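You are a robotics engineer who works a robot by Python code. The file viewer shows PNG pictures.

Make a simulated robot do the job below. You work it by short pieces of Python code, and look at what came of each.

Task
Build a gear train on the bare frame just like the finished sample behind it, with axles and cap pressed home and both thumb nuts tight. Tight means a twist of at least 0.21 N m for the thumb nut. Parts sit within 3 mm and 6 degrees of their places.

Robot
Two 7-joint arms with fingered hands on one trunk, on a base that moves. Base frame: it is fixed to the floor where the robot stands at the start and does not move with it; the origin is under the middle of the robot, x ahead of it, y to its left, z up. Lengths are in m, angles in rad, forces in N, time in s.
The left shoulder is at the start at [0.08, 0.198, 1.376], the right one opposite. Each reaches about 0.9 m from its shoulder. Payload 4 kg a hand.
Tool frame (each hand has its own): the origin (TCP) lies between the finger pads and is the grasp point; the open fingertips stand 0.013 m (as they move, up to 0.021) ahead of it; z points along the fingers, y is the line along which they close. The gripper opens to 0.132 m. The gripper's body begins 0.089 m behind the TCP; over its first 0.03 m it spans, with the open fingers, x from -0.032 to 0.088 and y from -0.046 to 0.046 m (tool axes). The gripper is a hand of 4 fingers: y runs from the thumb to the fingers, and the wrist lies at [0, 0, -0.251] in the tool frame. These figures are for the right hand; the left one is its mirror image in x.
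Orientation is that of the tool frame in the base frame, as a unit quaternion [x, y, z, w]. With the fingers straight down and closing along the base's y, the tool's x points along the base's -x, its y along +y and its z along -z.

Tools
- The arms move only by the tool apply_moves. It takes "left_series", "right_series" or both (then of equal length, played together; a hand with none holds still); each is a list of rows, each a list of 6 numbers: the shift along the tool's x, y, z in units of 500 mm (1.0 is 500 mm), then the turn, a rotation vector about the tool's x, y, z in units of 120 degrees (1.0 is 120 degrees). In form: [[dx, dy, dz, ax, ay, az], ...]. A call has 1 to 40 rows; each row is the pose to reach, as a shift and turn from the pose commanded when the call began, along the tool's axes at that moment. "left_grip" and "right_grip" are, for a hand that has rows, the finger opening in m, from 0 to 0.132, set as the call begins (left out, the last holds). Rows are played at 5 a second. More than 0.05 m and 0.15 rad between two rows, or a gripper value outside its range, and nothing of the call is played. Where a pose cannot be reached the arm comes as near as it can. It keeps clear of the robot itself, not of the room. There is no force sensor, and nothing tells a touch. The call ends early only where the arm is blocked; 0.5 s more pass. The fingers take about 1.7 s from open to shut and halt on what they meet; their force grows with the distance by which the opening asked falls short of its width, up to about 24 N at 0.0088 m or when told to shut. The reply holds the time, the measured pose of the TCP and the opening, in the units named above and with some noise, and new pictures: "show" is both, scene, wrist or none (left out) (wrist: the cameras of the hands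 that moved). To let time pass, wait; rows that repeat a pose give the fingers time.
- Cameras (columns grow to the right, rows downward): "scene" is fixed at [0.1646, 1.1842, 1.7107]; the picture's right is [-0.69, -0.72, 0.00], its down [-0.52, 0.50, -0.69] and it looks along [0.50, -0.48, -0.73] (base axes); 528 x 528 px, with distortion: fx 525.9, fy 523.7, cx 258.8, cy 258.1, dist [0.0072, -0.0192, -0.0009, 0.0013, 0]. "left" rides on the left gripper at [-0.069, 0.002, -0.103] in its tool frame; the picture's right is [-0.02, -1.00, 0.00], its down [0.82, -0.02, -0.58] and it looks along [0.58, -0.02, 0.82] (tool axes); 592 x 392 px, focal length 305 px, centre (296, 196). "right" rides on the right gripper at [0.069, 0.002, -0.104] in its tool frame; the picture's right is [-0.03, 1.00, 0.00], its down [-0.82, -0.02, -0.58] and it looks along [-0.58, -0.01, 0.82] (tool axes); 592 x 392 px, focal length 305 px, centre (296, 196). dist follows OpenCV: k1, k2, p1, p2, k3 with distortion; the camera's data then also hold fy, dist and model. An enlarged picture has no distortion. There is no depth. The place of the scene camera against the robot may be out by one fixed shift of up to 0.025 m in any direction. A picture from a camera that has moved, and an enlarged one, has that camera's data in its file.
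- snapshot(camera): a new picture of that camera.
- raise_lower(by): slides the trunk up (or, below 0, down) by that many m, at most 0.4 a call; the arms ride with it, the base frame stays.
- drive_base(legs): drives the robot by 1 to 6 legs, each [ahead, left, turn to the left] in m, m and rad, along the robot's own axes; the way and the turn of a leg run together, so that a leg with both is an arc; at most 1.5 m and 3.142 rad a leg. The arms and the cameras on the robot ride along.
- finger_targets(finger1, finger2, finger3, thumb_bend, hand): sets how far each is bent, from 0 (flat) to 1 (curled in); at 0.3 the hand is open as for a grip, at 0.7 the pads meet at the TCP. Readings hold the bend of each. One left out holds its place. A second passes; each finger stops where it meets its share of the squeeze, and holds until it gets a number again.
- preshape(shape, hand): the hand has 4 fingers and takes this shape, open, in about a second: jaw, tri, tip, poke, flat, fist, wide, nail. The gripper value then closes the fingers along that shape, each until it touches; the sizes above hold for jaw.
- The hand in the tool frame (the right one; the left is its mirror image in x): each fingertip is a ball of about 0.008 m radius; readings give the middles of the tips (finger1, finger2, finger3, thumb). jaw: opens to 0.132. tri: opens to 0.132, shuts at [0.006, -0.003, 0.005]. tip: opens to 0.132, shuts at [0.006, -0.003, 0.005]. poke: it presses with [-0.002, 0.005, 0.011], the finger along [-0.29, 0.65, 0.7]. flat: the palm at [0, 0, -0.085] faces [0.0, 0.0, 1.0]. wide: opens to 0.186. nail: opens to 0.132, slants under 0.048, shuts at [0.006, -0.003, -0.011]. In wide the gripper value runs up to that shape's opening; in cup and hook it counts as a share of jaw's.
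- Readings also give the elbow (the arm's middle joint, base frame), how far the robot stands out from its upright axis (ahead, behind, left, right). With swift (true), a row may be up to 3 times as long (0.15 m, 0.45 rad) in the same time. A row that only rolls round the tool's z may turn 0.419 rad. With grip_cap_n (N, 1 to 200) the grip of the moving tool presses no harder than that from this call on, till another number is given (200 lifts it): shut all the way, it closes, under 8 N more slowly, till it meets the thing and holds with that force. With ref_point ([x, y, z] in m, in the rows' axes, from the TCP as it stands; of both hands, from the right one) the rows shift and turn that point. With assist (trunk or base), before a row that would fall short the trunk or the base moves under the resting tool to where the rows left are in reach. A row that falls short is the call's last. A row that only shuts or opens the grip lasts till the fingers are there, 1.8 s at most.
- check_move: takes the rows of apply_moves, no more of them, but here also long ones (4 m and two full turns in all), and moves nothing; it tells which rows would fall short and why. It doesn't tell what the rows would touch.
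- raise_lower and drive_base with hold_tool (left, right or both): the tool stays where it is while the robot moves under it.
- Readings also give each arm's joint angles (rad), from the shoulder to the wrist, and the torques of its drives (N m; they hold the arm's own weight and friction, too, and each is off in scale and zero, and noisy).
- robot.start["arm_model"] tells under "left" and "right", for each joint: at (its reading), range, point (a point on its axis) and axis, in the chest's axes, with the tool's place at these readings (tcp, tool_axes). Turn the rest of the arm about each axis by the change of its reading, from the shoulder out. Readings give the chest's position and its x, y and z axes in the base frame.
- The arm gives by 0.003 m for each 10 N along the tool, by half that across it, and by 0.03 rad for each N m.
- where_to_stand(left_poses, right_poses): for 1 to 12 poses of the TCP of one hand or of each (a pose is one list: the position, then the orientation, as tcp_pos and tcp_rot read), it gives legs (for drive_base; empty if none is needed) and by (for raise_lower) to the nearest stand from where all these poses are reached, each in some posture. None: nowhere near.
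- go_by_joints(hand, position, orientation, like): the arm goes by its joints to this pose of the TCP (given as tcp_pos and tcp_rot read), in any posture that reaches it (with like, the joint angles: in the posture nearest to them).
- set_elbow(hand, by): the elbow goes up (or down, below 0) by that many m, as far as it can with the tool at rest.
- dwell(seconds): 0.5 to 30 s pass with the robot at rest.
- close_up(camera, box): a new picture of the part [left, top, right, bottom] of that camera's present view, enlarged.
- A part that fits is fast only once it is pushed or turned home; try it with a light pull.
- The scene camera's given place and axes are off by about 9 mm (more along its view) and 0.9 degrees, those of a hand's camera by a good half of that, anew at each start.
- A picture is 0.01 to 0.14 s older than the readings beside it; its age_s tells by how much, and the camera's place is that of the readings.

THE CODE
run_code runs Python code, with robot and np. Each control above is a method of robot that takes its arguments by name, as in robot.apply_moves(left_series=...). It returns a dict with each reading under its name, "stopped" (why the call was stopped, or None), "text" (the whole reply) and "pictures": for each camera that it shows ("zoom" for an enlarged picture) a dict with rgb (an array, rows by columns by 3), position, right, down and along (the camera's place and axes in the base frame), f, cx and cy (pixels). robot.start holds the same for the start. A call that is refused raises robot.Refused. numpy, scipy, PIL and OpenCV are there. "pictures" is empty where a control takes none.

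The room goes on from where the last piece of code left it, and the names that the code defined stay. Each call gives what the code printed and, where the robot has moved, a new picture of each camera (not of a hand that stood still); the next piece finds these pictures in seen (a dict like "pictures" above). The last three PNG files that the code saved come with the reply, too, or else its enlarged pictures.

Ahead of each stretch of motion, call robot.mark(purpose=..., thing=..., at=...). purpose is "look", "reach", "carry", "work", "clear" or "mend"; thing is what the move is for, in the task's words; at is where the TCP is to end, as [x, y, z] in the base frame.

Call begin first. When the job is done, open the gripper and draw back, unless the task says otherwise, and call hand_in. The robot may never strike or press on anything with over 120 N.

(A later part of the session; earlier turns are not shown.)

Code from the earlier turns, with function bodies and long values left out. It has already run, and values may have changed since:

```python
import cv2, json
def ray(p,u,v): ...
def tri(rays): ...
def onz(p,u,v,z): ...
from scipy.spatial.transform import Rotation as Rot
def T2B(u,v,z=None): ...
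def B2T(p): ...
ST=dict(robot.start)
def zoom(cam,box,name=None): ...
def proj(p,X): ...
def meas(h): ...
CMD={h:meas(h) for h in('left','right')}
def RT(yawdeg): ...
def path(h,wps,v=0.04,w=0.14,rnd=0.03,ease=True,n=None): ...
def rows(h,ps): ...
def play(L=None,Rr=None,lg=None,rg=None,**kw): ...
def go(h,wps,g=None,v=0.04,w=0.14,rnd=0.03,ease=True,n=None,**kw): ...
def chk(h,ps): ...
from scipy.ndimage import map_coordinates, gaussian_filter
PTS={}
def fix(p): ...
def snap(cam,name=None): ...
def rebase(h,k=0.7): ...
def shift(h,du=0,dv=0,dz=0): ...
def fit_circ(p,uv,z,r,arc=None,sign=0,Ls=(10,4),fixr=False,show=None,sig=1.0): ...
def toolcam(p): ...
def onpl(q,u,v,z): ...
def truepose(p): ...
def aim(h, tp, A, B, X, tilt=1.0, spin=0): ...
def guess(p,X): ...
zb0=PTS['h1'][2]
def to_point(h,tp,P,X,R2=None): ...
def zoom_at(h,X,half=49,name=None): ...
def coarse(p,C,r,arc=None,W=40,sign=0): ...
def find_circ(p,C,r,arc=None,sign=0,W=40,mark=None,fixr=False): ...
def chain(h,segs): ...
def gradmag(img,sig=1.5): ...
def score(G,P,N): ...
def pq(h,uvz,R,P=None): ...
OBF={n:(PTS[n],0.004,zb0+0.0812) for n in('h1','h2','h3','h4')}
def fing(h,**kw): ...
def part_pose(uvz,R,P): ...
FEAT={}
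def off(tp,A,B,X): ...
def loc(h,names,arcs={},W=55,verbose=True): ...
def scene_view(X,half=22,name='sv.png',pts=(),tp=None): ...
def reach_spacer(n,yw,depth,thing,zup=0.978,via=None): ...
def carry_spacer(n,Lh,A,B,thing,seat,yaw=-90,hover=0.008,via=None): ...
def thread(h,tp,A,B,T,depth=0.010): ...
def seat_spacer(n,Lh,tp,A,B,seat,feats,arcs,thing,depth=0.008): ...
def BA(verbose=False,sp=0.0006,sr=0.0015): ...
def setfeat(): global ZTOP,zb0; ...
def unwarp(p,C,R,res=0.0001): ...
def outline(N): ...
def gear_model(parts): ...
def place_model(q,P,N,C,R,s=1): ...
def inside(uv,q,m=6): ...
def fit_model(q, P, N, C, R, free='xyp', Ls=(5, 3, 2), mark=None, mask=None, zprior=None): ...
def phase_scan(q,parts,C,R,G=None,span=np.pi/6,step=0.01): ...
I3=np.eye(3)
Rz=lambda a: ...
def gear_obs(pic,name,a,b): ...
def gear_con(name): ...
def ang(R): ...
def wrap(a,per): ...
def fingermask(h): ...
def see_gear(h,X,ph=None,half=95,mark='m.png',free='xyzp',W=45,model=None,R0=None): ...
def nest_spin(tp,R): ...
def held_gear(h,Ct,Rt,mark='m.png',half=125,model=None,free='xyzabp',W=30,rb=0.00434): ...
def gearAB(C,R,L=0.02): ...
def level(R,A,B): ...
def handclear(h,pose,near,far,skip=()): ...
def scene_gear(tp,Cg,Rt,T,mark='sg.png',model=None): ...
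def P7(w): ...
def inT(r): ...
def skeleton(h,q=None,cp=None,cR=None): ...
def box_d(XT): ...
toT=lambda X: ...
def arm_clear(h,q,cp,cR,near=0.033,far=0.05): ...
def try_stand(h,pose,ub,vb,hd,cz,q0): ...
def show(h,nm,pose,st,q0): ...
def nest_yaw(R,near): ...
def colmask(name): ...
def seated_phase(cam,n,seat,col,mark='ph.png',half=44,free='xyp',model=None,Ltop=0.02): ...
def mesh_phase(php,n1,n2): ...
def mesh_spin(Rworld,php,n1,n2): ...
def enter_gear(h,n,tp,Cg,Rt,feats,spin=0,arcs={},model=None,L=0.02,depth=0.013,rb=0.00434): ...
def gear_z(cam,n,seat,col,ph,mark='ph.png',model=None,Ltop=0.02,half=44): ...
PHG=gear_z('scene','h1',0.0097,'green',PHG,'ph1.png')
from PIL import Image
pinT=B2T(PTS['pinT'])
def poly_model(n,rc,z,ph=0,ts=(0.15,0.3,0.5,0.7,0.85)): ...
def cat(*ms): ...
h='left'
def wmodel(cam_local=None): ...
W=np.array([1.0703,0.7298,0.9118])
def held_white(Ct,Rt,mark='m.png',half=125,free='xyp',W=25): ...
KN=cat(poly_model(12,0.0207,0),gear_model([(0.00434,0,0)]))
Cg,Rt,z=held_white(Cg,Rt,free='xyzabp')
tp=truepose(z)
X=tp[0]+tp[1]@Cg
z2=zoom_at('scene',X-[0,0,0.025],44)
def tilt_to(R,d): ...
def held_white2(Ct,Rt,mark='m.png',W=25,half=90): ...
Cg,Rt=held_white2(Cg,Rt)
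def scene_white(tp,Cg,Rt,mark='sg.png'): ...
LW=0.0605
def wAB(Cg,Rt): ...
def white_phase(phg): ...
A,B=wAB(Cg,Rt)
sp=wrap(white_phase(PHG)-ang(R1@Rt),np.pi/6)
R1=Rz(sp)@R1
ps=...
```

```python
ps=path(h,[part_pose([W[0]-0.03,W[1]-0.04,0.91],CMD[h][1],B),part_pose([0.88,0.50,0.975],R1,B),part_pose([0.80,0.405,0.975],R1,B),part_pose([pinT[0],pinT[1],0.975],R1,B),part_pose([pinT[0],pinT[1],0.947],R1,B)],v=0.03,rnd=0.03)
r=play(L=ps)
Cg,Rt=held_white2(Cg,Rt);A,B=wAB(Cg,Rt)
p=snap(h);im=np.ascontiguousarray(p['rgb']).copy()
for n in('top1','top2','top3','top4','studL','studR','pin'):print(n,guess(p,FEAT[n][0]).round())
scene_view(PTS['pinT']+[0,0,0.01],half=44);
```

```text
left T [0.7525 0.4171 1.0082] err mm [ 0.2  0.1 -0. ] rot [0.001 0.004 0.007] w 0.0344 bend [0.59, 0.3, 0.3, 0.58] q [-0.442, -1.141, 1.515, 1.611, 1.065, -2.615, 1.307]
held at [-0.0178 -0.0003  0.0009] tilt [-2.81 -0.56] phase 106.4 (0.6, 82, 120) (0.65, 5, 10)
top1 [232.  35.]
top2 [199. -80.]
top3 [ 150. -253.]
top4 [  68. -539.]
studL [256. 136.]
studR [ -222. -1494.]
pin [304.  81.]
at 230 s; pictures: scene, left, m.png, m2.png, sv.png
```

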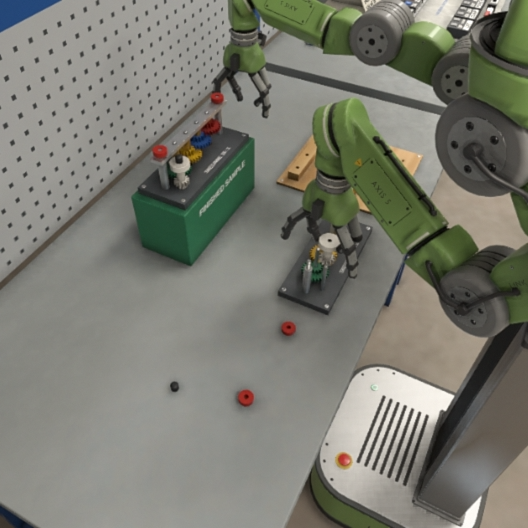

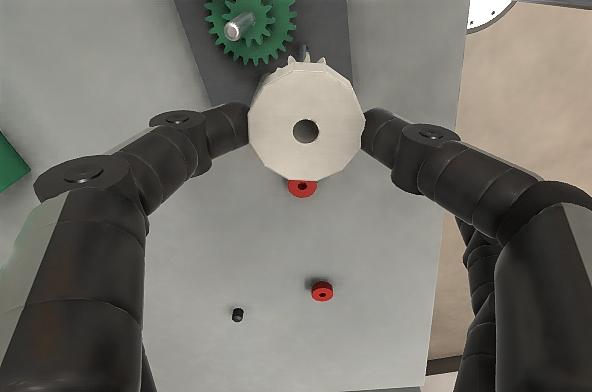

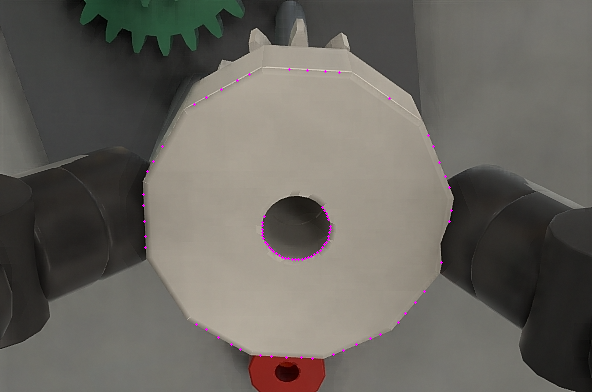

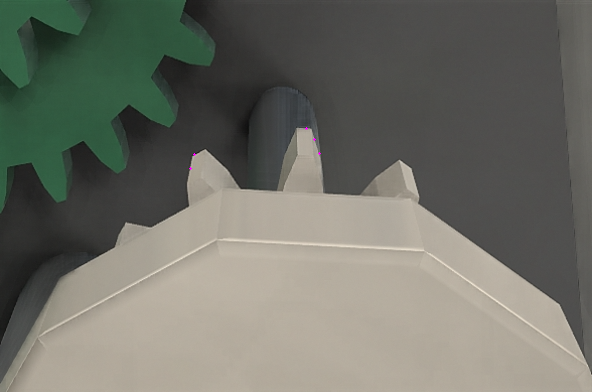

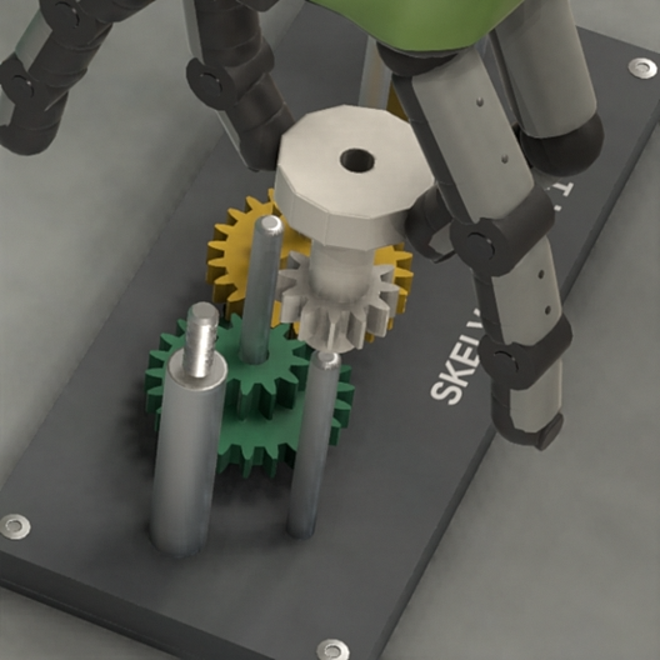

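```python
tp=loc(h,['top1'],arcs={'top1':[(100,290)]});
PHG2=seated_phase(h,'h1',0.0095,'green',half=60,free='xyp');print(np.degrees(PHG))
PHGs=seated_phase('scene','h1',0.0095,'green',mark='ph2.png')
Rt=tilt_to(Rt,np.array([0.007,0.008,-1.]))
def overlay(q,C,R,name,sc=2):
    im=cv2.resize(np.ascontiguousarray(q['rgb']),None,fx=sc,fy=sc,interpolation=cv2.INTER_CUBIC)
    P,N=wmodel(R.T@(q['position']-C))
    for k in proj(q,C+P@R.T):cv2.circle(im,(int((k[0]+0.5)*sc),int((k[1]+0.5)*sc)),1,(255,0,255),-1)
    Image.fromarray(im).save(name)
z=zoom_at(h,tp[0]+tp[1]@(Cg+[-0.015,0,0.03]),half=49);zh_=z;overlay(toolcam(z),Cg,Rt,'o1.png')
```

```text
top1 r 3.99 res 0.013 
(array([ 0.3,  1.6,  0.3,  0.3, -0.1,  0.2]), array([-0. ,  0.1]))
green phase 3.67 off [-0.5  0.1  0. ] (0.79, 171, 420)
3.7998868101799403
green phase 3.73 off [-0.2 -0.   0. ] (0.53, 180, 420)
at 230 s; pictures: ph.png, ph2.png, o1.png
```

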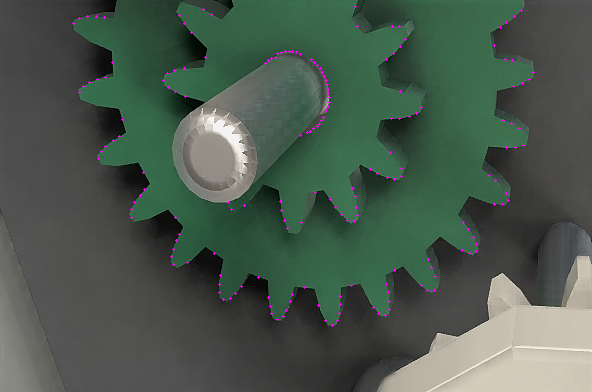

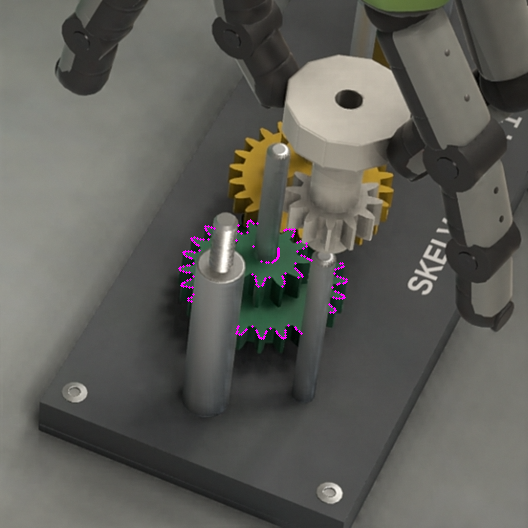

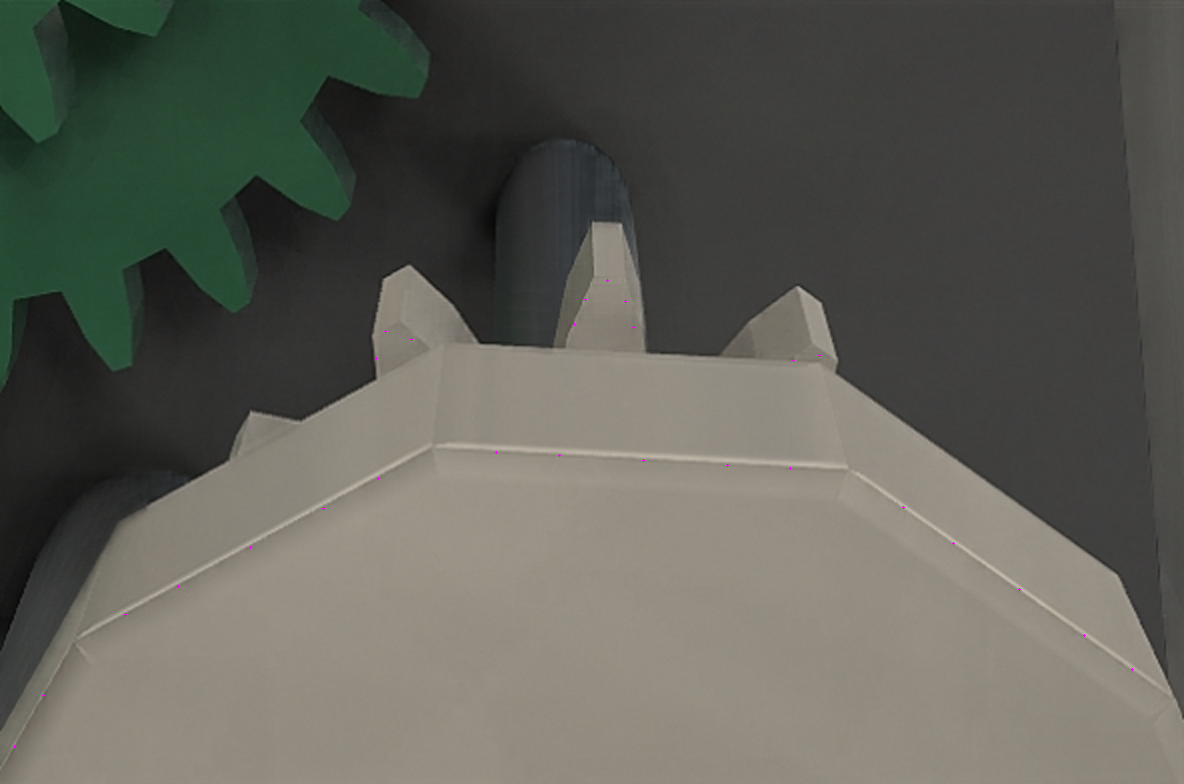

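```python
A,B=wAB(Cg,Rt);T=PTS['pinT'];off(tp,A,B,T)
scene_white(tp,Cg,Rt)
z=zoom_at('scene',FEAT['pin'][0],44);o=find_circ(z,FEAT['pin'][0],0.004,arc=[(170,370)],W=6,mark='pin.png');print('pin by scene',(B2T(o[2])-B2T(FEAT['pin'][0]))*1000,o[1],o[3])
print('spin',np.degrees(wrap(white_phase(np.radians(3.7))-ang(tp[1]@Rt),np.pi/6)))
```

```text
B-X [ 0.2 -0.2  8.1] A-X [ 0.5 -0.4 68.6]
knob scene shift [ 0.3 -3.5  0. ] (0.27, 66, 120)
teeth scene shift [ 0.4 -2.9  0. ] (0.25, 83, 89)
pin by scene [ 0.4524 -0.0347  0.    ] 0.0036765157094541118 0.1481084192890389
spin 1.0064238450492842
at 230 s; pictures: knobsg.png, teethsg.png, pin.png
```

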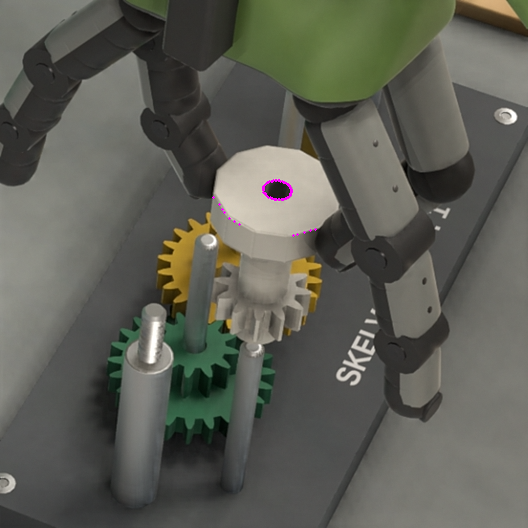

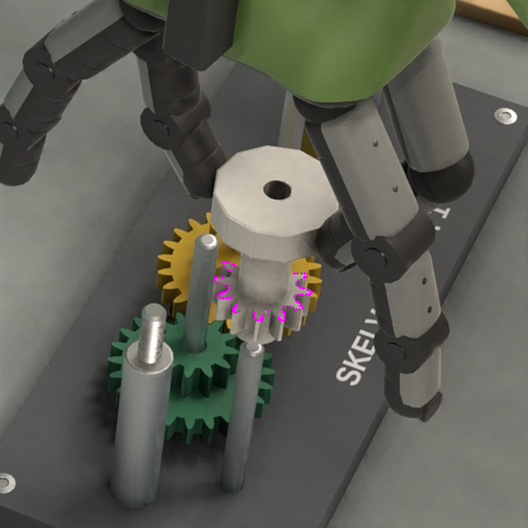

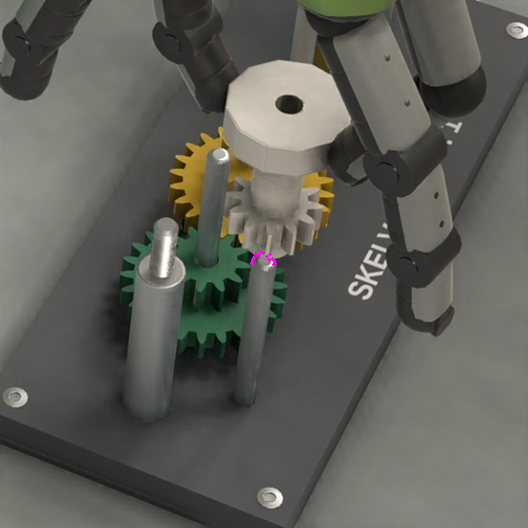

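```python
KN=cat(poly_model(12,0.0202,0),gear_model([(0.00434,0,0)]))
def tri_white(tp,Cg,Rt):
    C=tp[0]+tp[1]@Cg;zs=zoom_at('scene',C,44);uv=coarse(zs,C,0.00434,None,20);o1=fit_circ(zs,uv,C[2],0.00434,Ls=(4,3))
    zh=zoom_at(h,C);uv=coarse(zh,C,0.00434,None,30);o2=fit_circ(zh,uv,C[2],0.00434,Ls=(5,3))
    X=tri([ray(fix(zs),*o1[0]),ray(fix(zh),*o2[0])]);print(o1[1],o2[1],X);return X
X=tri_white(tp,Cg,Rt)
X=X[0] if isinstance(X,tuple) else X
print(B2T(X),tp[1].T@(X-tp[0]))
Cg,R_,z=held_white(tp[1].T@(X-tp[0]),Rt,free='xyzp')
```

```text
0.004259679883852341 0.0045082056286837 (array([0.5757, 0.6221, 1.0102]), [9.657035862373854e-05, 9.6570358623659e-05])
[0.7483 0.3982 1.0102] [-0.019  -0.0003 -0.0016]
held at [-0.0189 -0.0003 -0.0014] tilt [-0.4 -0.5] phase 106.5 1.0 (0.34, 101, 120)
at 230 s; pictures: m.png
```

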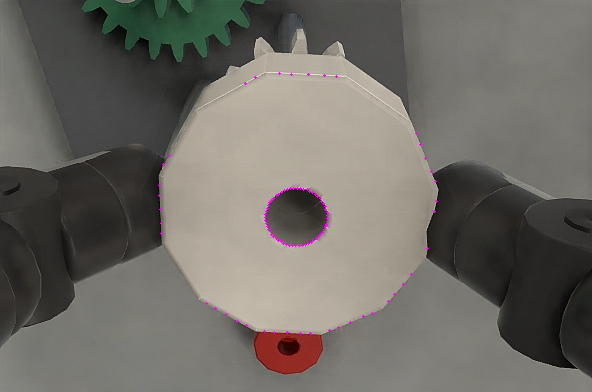

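```python
Rt=R_
q=toolcam(zh_);tip=onpl(q,609/2-0.5,279/2-0.5,Cg[2]+0.043)
P,N=gear_model([(12,-0.043,np.pi/12)]);tips=P[np.hypot(P[:,0],P[:,1])>0.0156];X=Cg+tips@Rt.T;k=np.argmin(np.linalg.norm(X-tip,axis=1));d=tip-X[k];print(d*1000)
Rt=tilt_to(Rt,0.043*Rt[:,2]-d*[1,1,0]);print('tilt',np.degrees(-Rt[:2,2]))
A,B=wAB(Cg,Rt);off(tp,A,B,T);scene_white(tp,Cg,Rt)
```

```text
[ 0.5653 -0.0534  0.1151]
tilt [ 0.3522 -0.5295]
B-X [ 0.2 -0.5 10.4] A-X [ 0.3 -1.4 70.9]
knob scene shift [-0.2 -0.2  0. ] (0.22, 99, 120)
teeth scene shift [-0.2 -0.3  0. ] (0.25, 80, 89)
at 230 s; pictures: knobsg.png, teethsg.png
```

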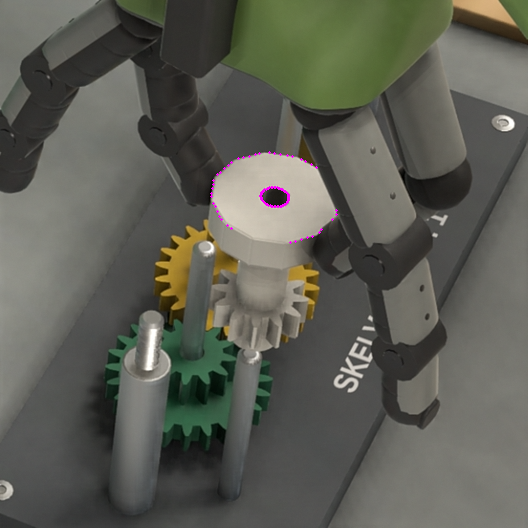

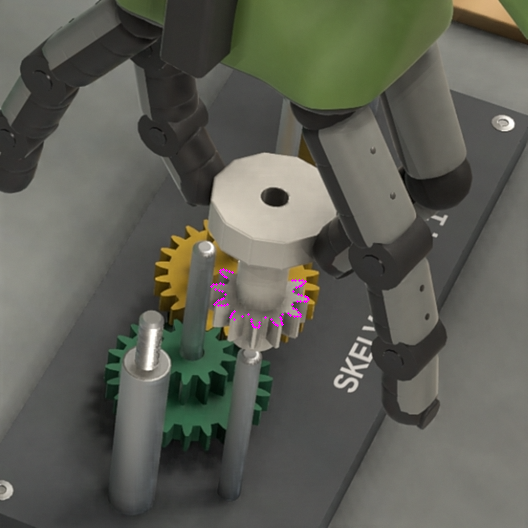

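```python
sp=wrap(white_phase(np.radians(3.7))-ang(tp[1]@Rt),np.pi/6);print(np.degrees(sp))
T2=T+T2B(0.0001,0.0002,0)
t0=np.array(ST[h+'_joint torques'])
ps=chain(h,[([aim(h,tp,A,B,T2+[0,0,0.002],spin=sp)],dict(v=0.004,ease=False)),([aim(h,tp,A,B,T2+[0,0,-0.02],spin=sp)],dict(v=0.004,ease=False))])
r=play(L=ps);print(np.array(ST[h+'_joint torques'])-t0)
Cg2,R_,z=held_white(Cg,Rt,free='xyzp')
tp=loc(h,['top1'],arcs={'top1':[(100,290)]});A,B=wAB(Cg2,R_);off(tp,A,B,T);scene_white(tp,Cg2,R_)
```

```text
1.0659925275894164
left T [0.7521 0.4194 0.9775] err mm [ 0.3  0.7 -0.1] rot [0.005 0.004 0.   ] w 0.0344 bend [0.59, 0.3, 0.3, 0.58] q [-0.426, -1.072, 1.363, 1.649, 0.981, -2.498, 1.218]
[-0.33 -0.41  0.11  0.54 -0.05  0.1   0.04]
held at [-0.0188 -0.0002 -0.0011] tilt [ 0.4 -0.5] phase 106.6 1.0 (0.3, 112, 120)
top1 r 4.01 res 0.014 
(array([ 0.1, -0.2, -0. , -0. , -0. , -0. ]), array([-0., -0.]))
B-X [ -0.1   0.4 -20. ] A-X [-0.3  0.3 40.5]
knob scene shift [ 0.2 -0.6  0. ] (0.22, 94, 120)
teeth scene shift [ 0.2 -0.6  0. ] (0.24, 77, 89)
at 232 s; pictures: scene, left, loc.png, knobsg.png, teethsg.png
```

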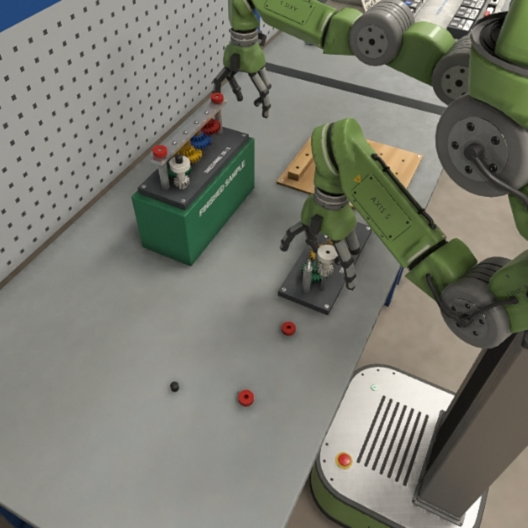

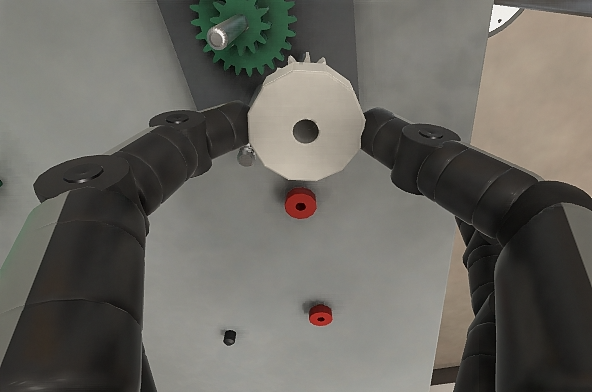

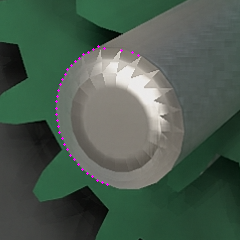

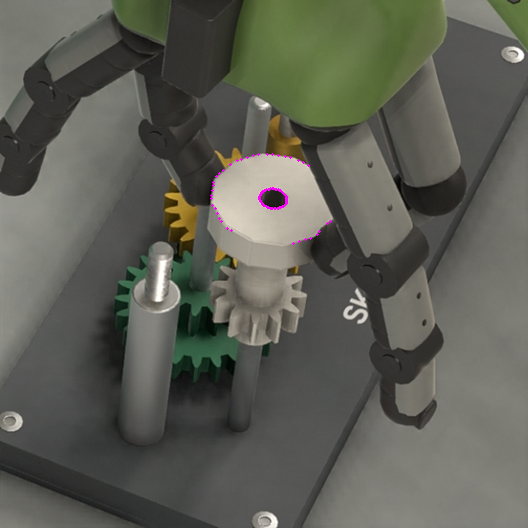

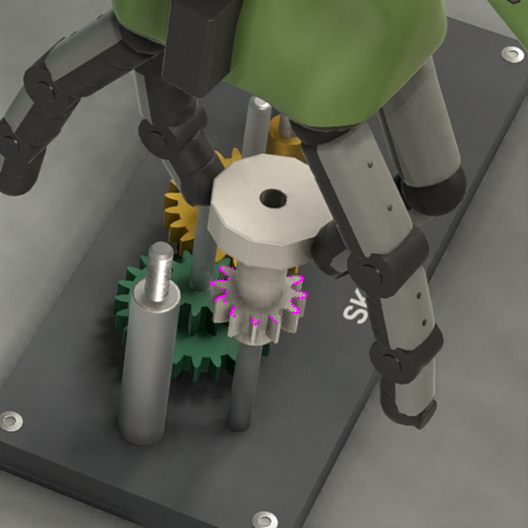

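```python
Cg,Rt=Cg2,R_
sp=wrap(white_phase(np.radians(3.7))-ang(tp[1]@Rt),np.pi/6);print('spin',np.degrees(sp))
t0=np.array(ST[h+'_joint torques'])
w=aim(h,tp,A,B,np.r_[T[:2],0.8755]+T2B(-0.0001,0.0003,0),spin=sp,tilt=0.3)
print(handclear(h,w,0.025,0.072,skip=('pin',)))
r=go(h,[w],v=0.006);print(np.array(ST[h+'_joint torques'])-t0)
Cg2,R_,z=held_white(Cg,Rt,free='xyzp')
tp=truepose(z);A,B=wAB(Cg2,R_);off(tp,A,B,np.r_[T[:2],zb0]);scene_white(tp,Cg2,R_)
```

```text
spin 0.4659167030508896
(np.float64(3.7), 'postL')
left T [0.7516 0.4182 0.9343] err mm [-0.1 -0.5  0.5] rot [ 0.001 -0.003  0.002] w 0.0344 bend [0.59, 0.3, 0.3, 0.58] q [-0.421, -0.99, 1.192, 1.656, 0.866, -2.332, 1.101]
[ 0.08  0.   -0.98  0.44  0.03  0.01 -0.02]
held at [-0.0189 -0.0002 -0.0013] tilt [ 0.4 -0.5] phase 106.9 1.0 (0.41, 95, 120)
B-X [-0.2 -0.5  8. ] A-X [-0.4 -0.3 68.5]
knob scene shift [ 0.2  0.2 -0. ] (0.48, 88, 120)
teeth scene shift [0.1 0.1 0. ] (0.26, 71, 89)
at 235 s; pictures: scene, left, m.png, knobsg.png, teethsg.png
```

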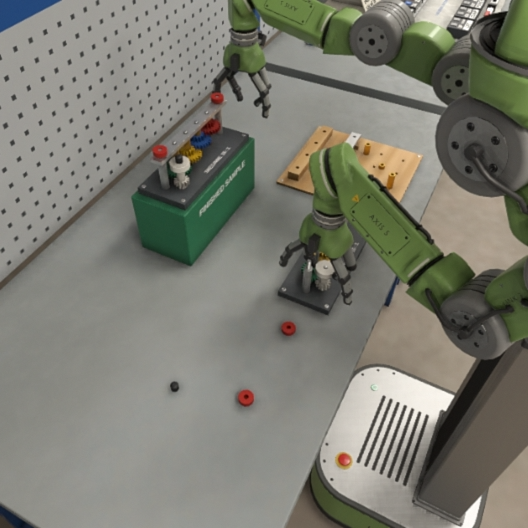

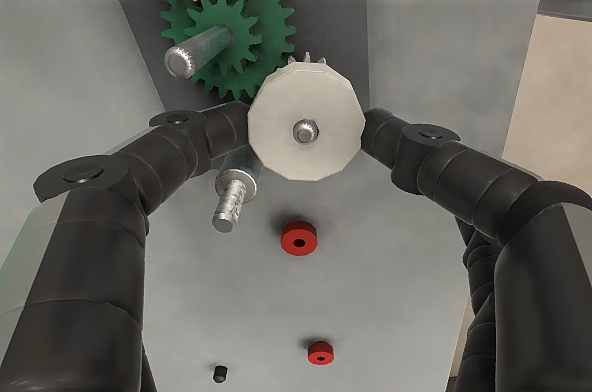

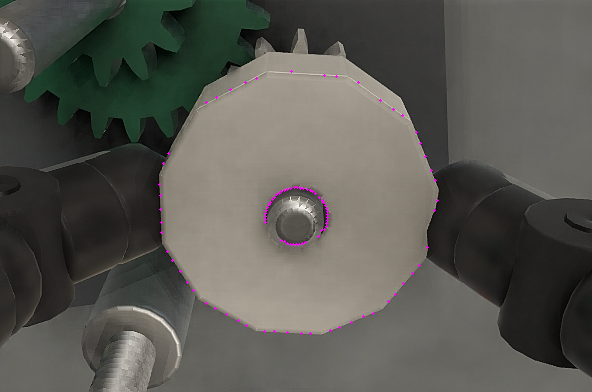

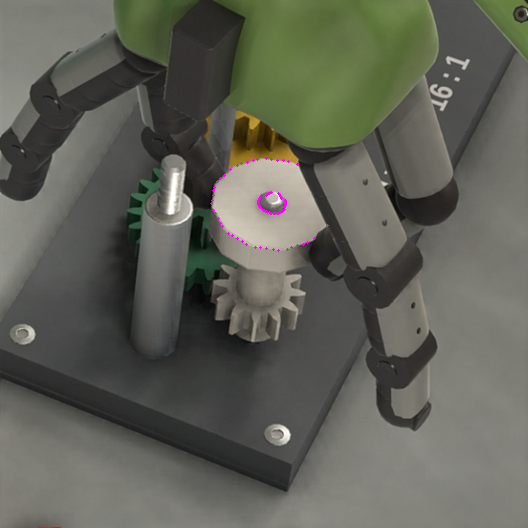

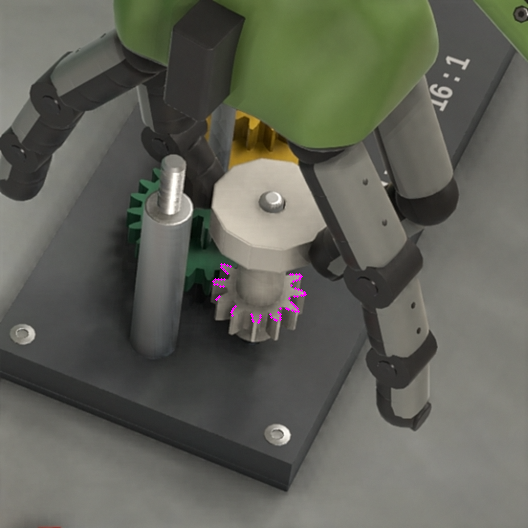

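```python
t0=np.array(ST[h+'_joint torques'])
w=aim(h,tp,A,B,np.r_[T[:2],zb0+0.0003],spin=0,tilt=0.0)
r=go(h,[w],v=0.003,ease=False);print(np.array(ST[h+'_joint torques'])-t0)
Cg2,R_,z=held_white(Cg,Rt,free='xyzp')
tp=truepose(z);A,B=wAB(Cg2,R_);off(tp,A,B,np.r_[T[:2],zb0]);scene_white(tp,Cg2,R_)
```

```text
left T [0.7518 0.4199 0.9263] err mm [-0.1  0.7  0.3] rot [ 0.001 -0.003  0.002] w 0.0343 bend [0.59, 0.3, 0.3, 0.58] q [-0.415, -0.974, 1.166, 1.651, 0.85, -2.304, 1.077]
[ 0.43 -0.42 -0.56 -0.56 -0.56 -0.22  0.05]
held at [-0.0193 -0.0005 -0.0017] tilt [ 0.4 -0.5] phase 107.1 1.0 (0.36, 89, 120)
B-X [ 0.8 -0.9  1.6] A-X [ 0.5 -0.6 62.1]
knob scene shift [-0.4  1.4  0. ] (0.38, 78, 120)
teeth scene shift [-0.4  1.2 -0. ] (0.25, 59, 89)
at 236 s; pictures: scene, left, m.png, knobsg.png, teethsg.png
```

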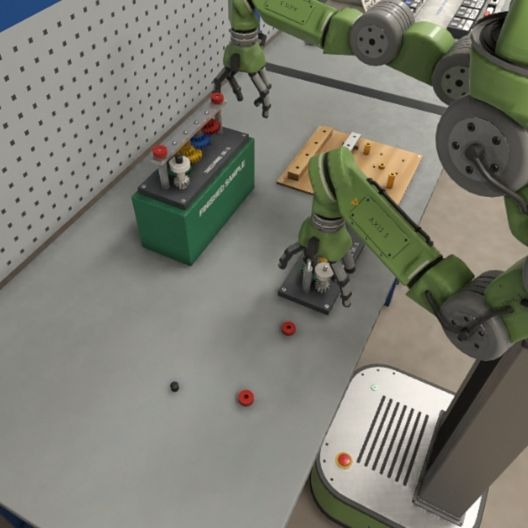

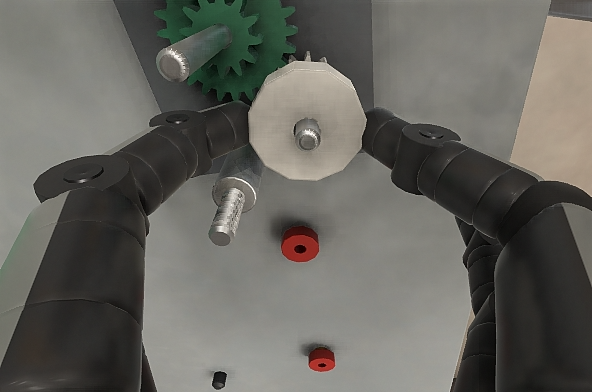

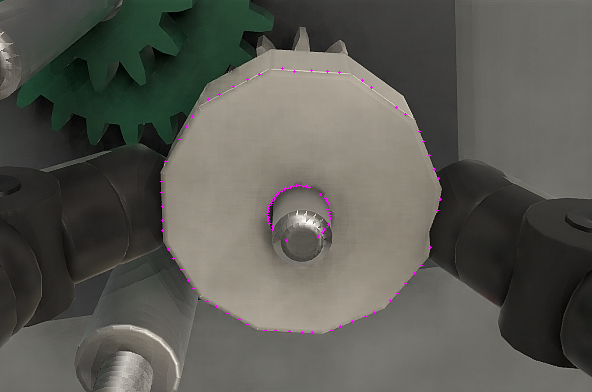

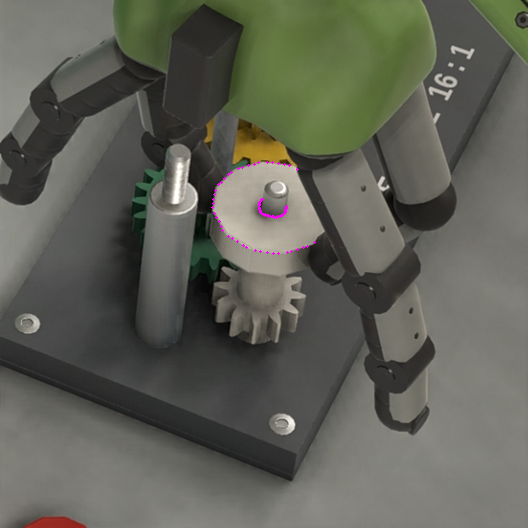

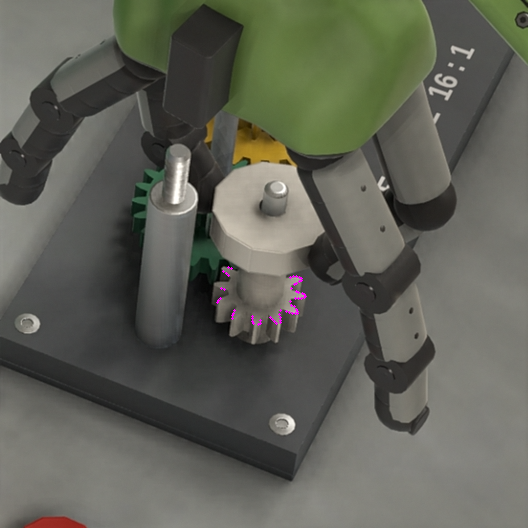

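```python
robot.mark(purpose='clear',thing='white pinion',at=shift(h,0,0,0.06)[0].tolist())
fing(h,finger1=0.555,thumb_bend=0.555)
zs=zoom_at('scene',np.r_[T[:2],0.928],44);q=fix(zs);C,R,s,e=fit_model(q,*poly_model(12,0.0202,0),np.r_[T[:2],0.928],Rz(white_phase(np.radians(3.7))),'zp',Ls=(5,3,2));print('knob top over base',(C[2]-zb0)*1000,e)
zq=zoom_at(h,np.r_[T[:2],0.928],100);C,R,s,e=fit_model(fix(zq),*poly_model(12,0.0202,0),np.r_[T[:2],0.928],Rz(white_phase(np.radians(3.7))),'xyzp',Ls=(6,4,3,2));print('hand: knob top over base',(C[2]-zb0)*1000,e)
a=zoom_at('scene',PTS['CAP'],44)['rgb'][184:344,184:344];b=zoom_at('scene',PTS['SScap'],44)['rgb'][184:344,184:344]
im=np.hstack([a,b]).astype(float);im=(255*(im/255)**0.6).astype(np.uint8);Image.fromarray(im).resize((960,480),Image.BICUBIC).save('cap.png')
c=zoom_at(h,PTS['CAP'],30);Image.fromarray((255*(c['rgb']/255)**0.6).astype(np.uint8)).save('cap2.png')
```

```text
left tips [[-0.0181, 0.0316, 0.0056], [0.0184, 0.0744, 0.0057], [0.0186, -0.0738, 0.0048], [-0.0181, -0.0323, 0.0051]] [0.55, 0.3, 0.3, 0.55] 236.5
knob top over base 61.523741004238744 (0.31, 41, 60)
hand: knob top over base 59.92487250920065 (0.26, 54, 60)
at 237 s; pictures: scene, left, cap.png, cap2.png
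```

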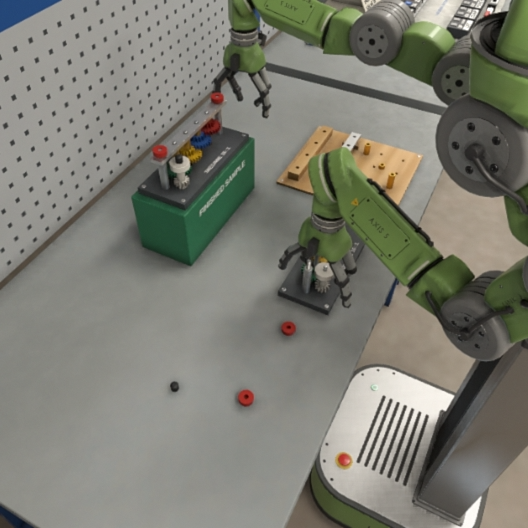

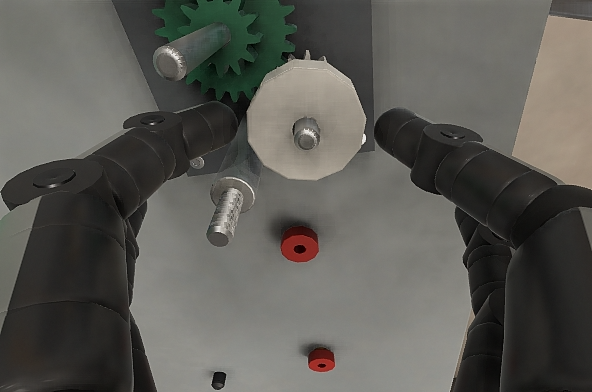

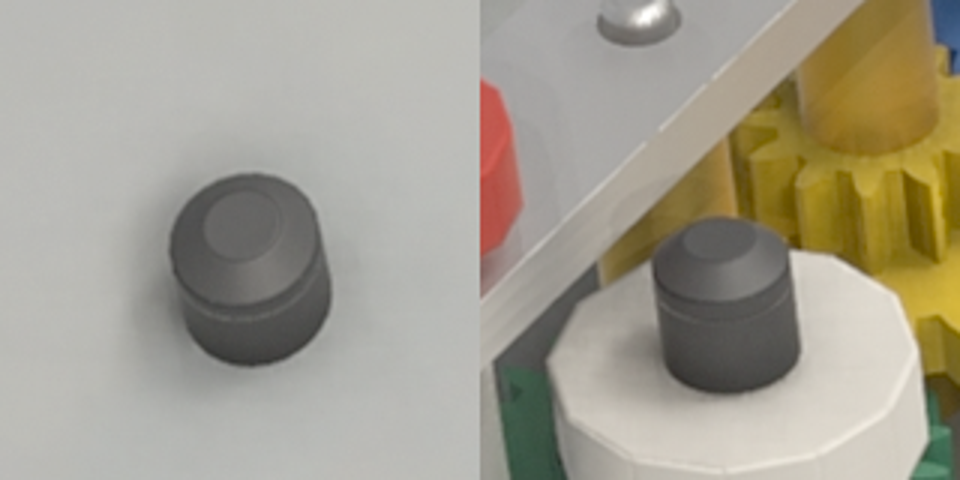

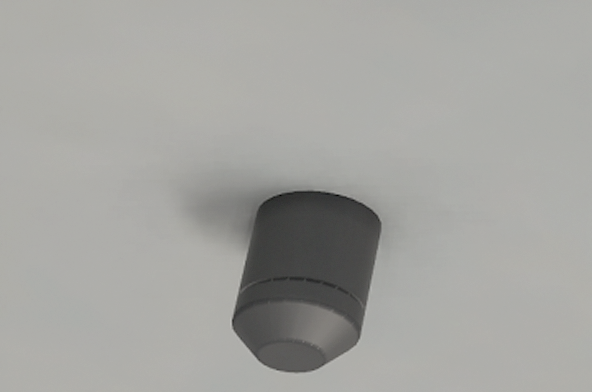

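```python
zs=zoom_at('scene',PTS['CAP'],44);qs=fix(zs);qc=fix(c)
# hand-picked points
sp_=lambda x,y:(184+x/3-0.33,184+y/3-0.33)
Xt=tri([ray(qs,*sp_(242,225)),ray(qc,293,355)]);print('top',B2T(Xt[0]),Xt[1])
ctop=Xt[0]
def ovl(q,circs,name,sc=3,box=None,gam=0.6):
    im=(255*(q['rgb']/255)**gam).astype(np.uint8);im=cv2.resize(im,None,fx=sc,fy=sc,interpolation=cv2.INTER_CUBIC)
    for C,R,r in circs:
        a=np.linspace(0,2*np.pi,40,endpoint=False)
        for k in proj(q,C+r*np.c_[np.cos(a),np.sin(a),0*a]@R.T):cv2.circle(im,(int((k[0]+0.5)*sc),int((k[1]+0.5)*sc)),1,(255,0,255),-1)
    c=proj(q,np.mean([x[0] for x in circs],0))[0]*sc;b=box or 240;x,y=int(np.clip(c[0],b,im.shape[1]-b)),int(np.clip(c[1],b,im.shape[0]-b))
    im=im[y-b:y+b,x-b:x+b]
    if name:Image.fromarray(im).save(name)
    return im
o=fit_circ(zs,sp_(242,225),ctop[2],0.0037,Ls=(3,2));print('flat',o[1],B2T(o[2]))
for z0 in (0.8515,):
    o2=fit_circ(zs,proj(qs,np.r_[ctop[:2],z0])[0],z0,0.0075,arc=[(10,170)],Ls=(5,3));print('foot',o2[1],B2T(o2[2]))
    o3=fit_circ(c,proj(qc,np.r_[ctop[:2],z0])[0],z0,0.0075,arc=[(200,360)],Ls=(8,4));print('foot',o3[1],B2T(o3[2]))
cs=[(ctop,I3,0.0037),(ctop-[0,0,0.003],I3,0.0075),(np.r_[ctop[:2],0.8515],I3,0.0075)]
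Image.fromarray(np.hstack([ovl(qs,cs,None,5),ovl(qc,cs,None,2)])).save('cap.png')
```

```text
top [0.8956 0.7211 0.865 ] [0.0001242095237284765, 0.00012420952372844447]
flat 0.0036234716137970974 [0.8956 0.7212 0.865 ]
foot 0.0074353377702613055 [0.8951 0.7217 0.8515]
foot 0.007391530930289668 [0.8946 0.7183 0.8515]
at 237 s; pictures: cap.png
```

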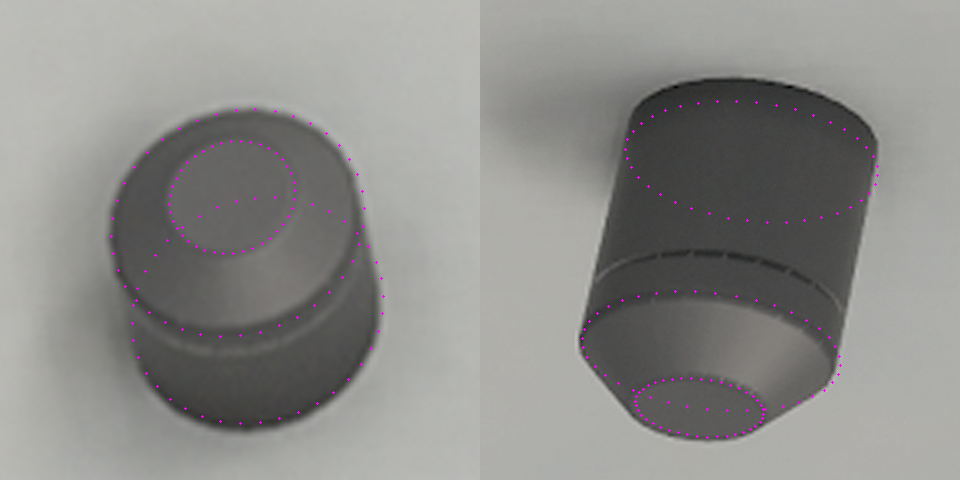

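```python
OBF['white']=(PTS['pinT'].copy(),0.0202,0.928)
cp_=np.array([0.8953,0.7214])
ps=path(h,[shift(h,0,0,0.062),pq(h,[0.80,0.47,0.99],RT(-102)),pq(h,[cp_[0]-0.005,cp_[1]-0.02,0.93],RT(-102)),pq(h,[cp_[0],cp_[1],0.885],RT(-102))],rnd=0.025)
print(len(ps),robot.check_move(left_series=rows(h,ps))['text'][:200])
robot.mark(purpose='reach',thing='cap',at=pq(h,[cp_[0],cp_[1],0.8612],RT(-102))[0].tolist())
r=play(L=ps)
X=T2B(*cp_,0.8665);z=zoom_at(h,X-[0,0,0.004],half=49);o=find_circ(z,X,0.0036,W=40,mark='m.png');tp=truepose(z);print(B2T(o[2]),o[1],o[3],'in tool',tp[1].T@(o[2]-tp[0]))
```

```text
14 every row is in reach
left fingertips at the last pose, as now bent (base frame): [[0.639, 0.98, 0.885], [0.676, 1.021, 0.886], [0.529, 1.002, 0.886], [0.576, 0.972, 0.886]]
STOPPED stopped in row 8 (left hand): the arm was blocked (arm near the robot's body); the commanded pose is now the measured one time: 238.8
left_tcp_pos: [0.5991, 0.765, 0.9859]
left_tcp_rot: [0.66, 0.752, -0.004, 0.002]
left_grip_width: 0.0487
left_shape: fingers
left_bend: [0.55, 0.3, 0.3, 0.55]
left_fingertips: [[-0.0177, 0.0318, 0.0055], [0.0184, 0.0744, 0.0057], [0.0186, -0.0738, 0.0048], [-0.0186, -0.0316, 0.0049]]
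left_joint angles: [0.04, -0.894, 1.438, 1.426, 1.075, -2.601, 0.822]
left_joint torques: [-0.61, 4.23,
left T [0.8174 0.5254 0.9859] err mm [ -81.7 -213.6   95.9] rot [-0.009  0.002  0.004] w 0.0487 bend [0.55, 0.3, 0.3, 0.55] q [0.04, -0.894, 1.438, 1.426, 1.075, -2.601, 0.822]
[0.8937 0.7209 0.8665] 0.003971475315431215 0.10073058395327186 in tool [0.2103 0.0364 0.1187]
at 239 s; pictures: scene, left, m.png
```

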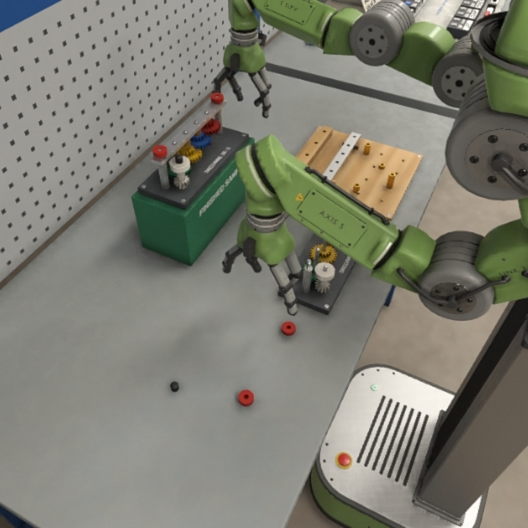

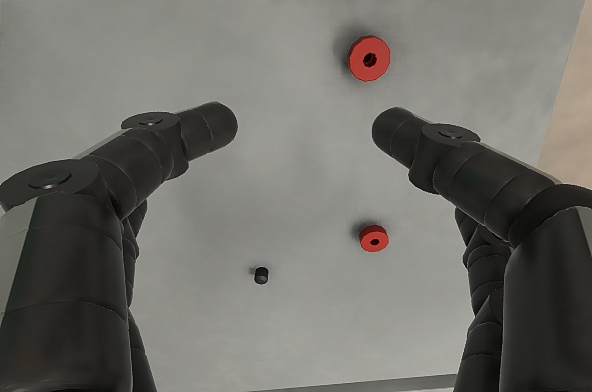

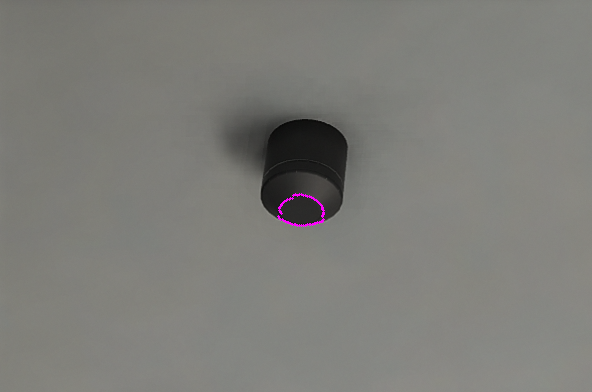

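```python
CMD[h]=meas(h);rebase(h,0.5)
ps=path(h,[pq(h,[0.885,0.56,0.965],RT(-102)),pq(h,[cp_[0],cp_[1]-0.02,0.92],RT(-102)),pq(h,[cp_[0],cp_[1],0.885],RT(-102))],rnd=0.03)
print(len(ps),robot.check_move(left_series=rows(h,ps))['text'][:200])
r=play(L=ps)
if r['stopped']: CMD[h]=meas(h)
X=T2B(*cp_,0.8665);z=zoom_at(h,X-[0,0,0.004],half=49);tp=truepose(z);Image.fromarray((255*(z['rgb']/255)**0.6).astype(np.uint8)).save('m.png')
o=find_circ(z,np.r_[X[:2],0.8515],0.0073,arc=[(190,350)],W=40,mark='m2.png');print(B2T(o[2]),o[1],o[3],'in tool',tp[1].T@(o[2]-tp[0]))
```

```text
9 every row is in reach
left fingertips at the last pose, as now bent (base frame): [[0.641, 0.979, 0.884], [0.678, 1.02, 0.884], [0.531, 1.002, 0.884], [0.579, 0.972, 0.884]]
left T [0.9001 0.7386 0.8893] err mm [ 1.  -0.4 -0.7] rot [-0.004  0.001  0.004] w 0.0487 bend [0.55, 0.3, 0.3, 0.55] q [0.55, -0.12, 0.855, 1.038, 0.787, -2.215, 0.03]
[0.894  0.7209 0.8515] 0.007533825312229683 0.01419806477559937 in tool [-0.0169 -0.0018  0.0384]
at 242 s; pictures: scene, left, m.png, m2.png
```

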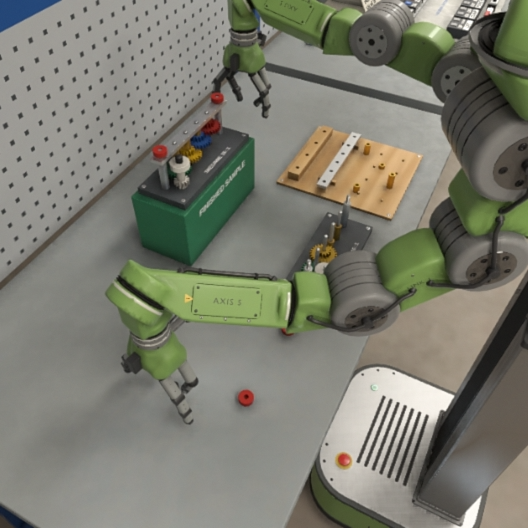

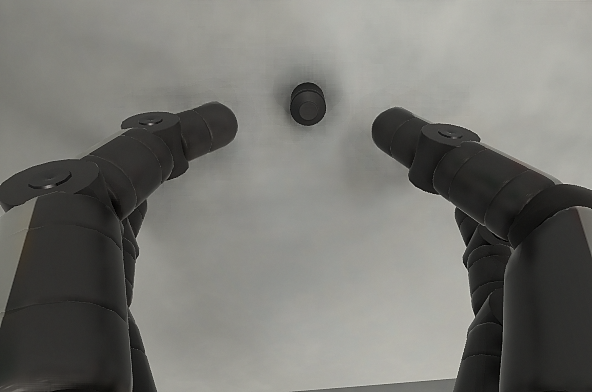

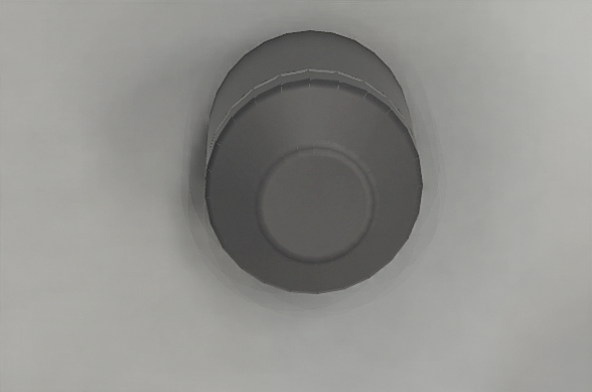

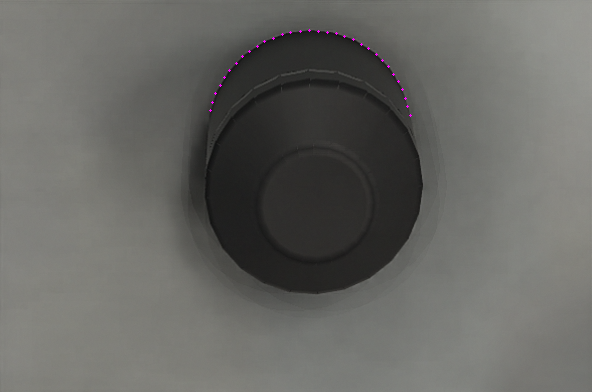

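```python
q=fix(z);F0=o[2].copy();zg=dict(z,rgb=(255*(z['rgb']/255)**0.5).astype(np.uint8));qg=fix(zg)
def arcm(r,z,a0=0,a1=360,n=48):
    a=np.radians(np.linspace(a0,a1,n,endpoint=False));N=np.c_[np.cos(a),np.sin(a),0*a];return r*N+[0,0,z],N
d=q['position']-F0;az=np.degrees(np.arctan2(d[1],d[0]))
for nm,M,z0 in(('shoulder',arcm(0.0075,0,az+95,az+265),0.0115),('flat',arcm(0.0039,0),0.015)):
    C,R,s,e=fit_model(qg,*M,F0+[0,0,z0],I3,'zs',Ls=(8,5,3));print(nm,(C[2]-0.8515)*1000,s,e)
w=to_point(h,tp,np.array([-0.018,0,0.005+0.0098]),F0,RT(-102))
r=go(h,[w],v=0.01)
z=zoom_at(h,X-[0,0,0.004],half=49);tp=truepose(z);o=find_circ(z,F0,0.0075,arc=[(195,345)],W=30,mark='m2.png');print(B2T(o[2]),o[1],o[3],'in tool',tp[1].T@(o[2]-tp[0]))
```

```text
shoulder 11.90932893318919 0.9985331668313969 (0.25, 48, 48)
flat 14.861767302676077 0.9779015245335261 (0.4, 39, 48)
left T [0.8986 0.7399 0.8651] err mm [ 1.2 -0.4 -1.4] rot [ 0.    -0.001 -0.005] w 0.0487 bend [0.55, 0.3, 0.3, 0.55] q [0.553, -0.106, 0.789, 1.037, 0.731, -2.121, -0.04]
[0.8947 0.7216 0.8515] 0.0075147006226950275 0.011446865304163417 in tool [-0.0178 -0.0002  0.0145]
at 243 s; pictures: scene, left, m2.png
```

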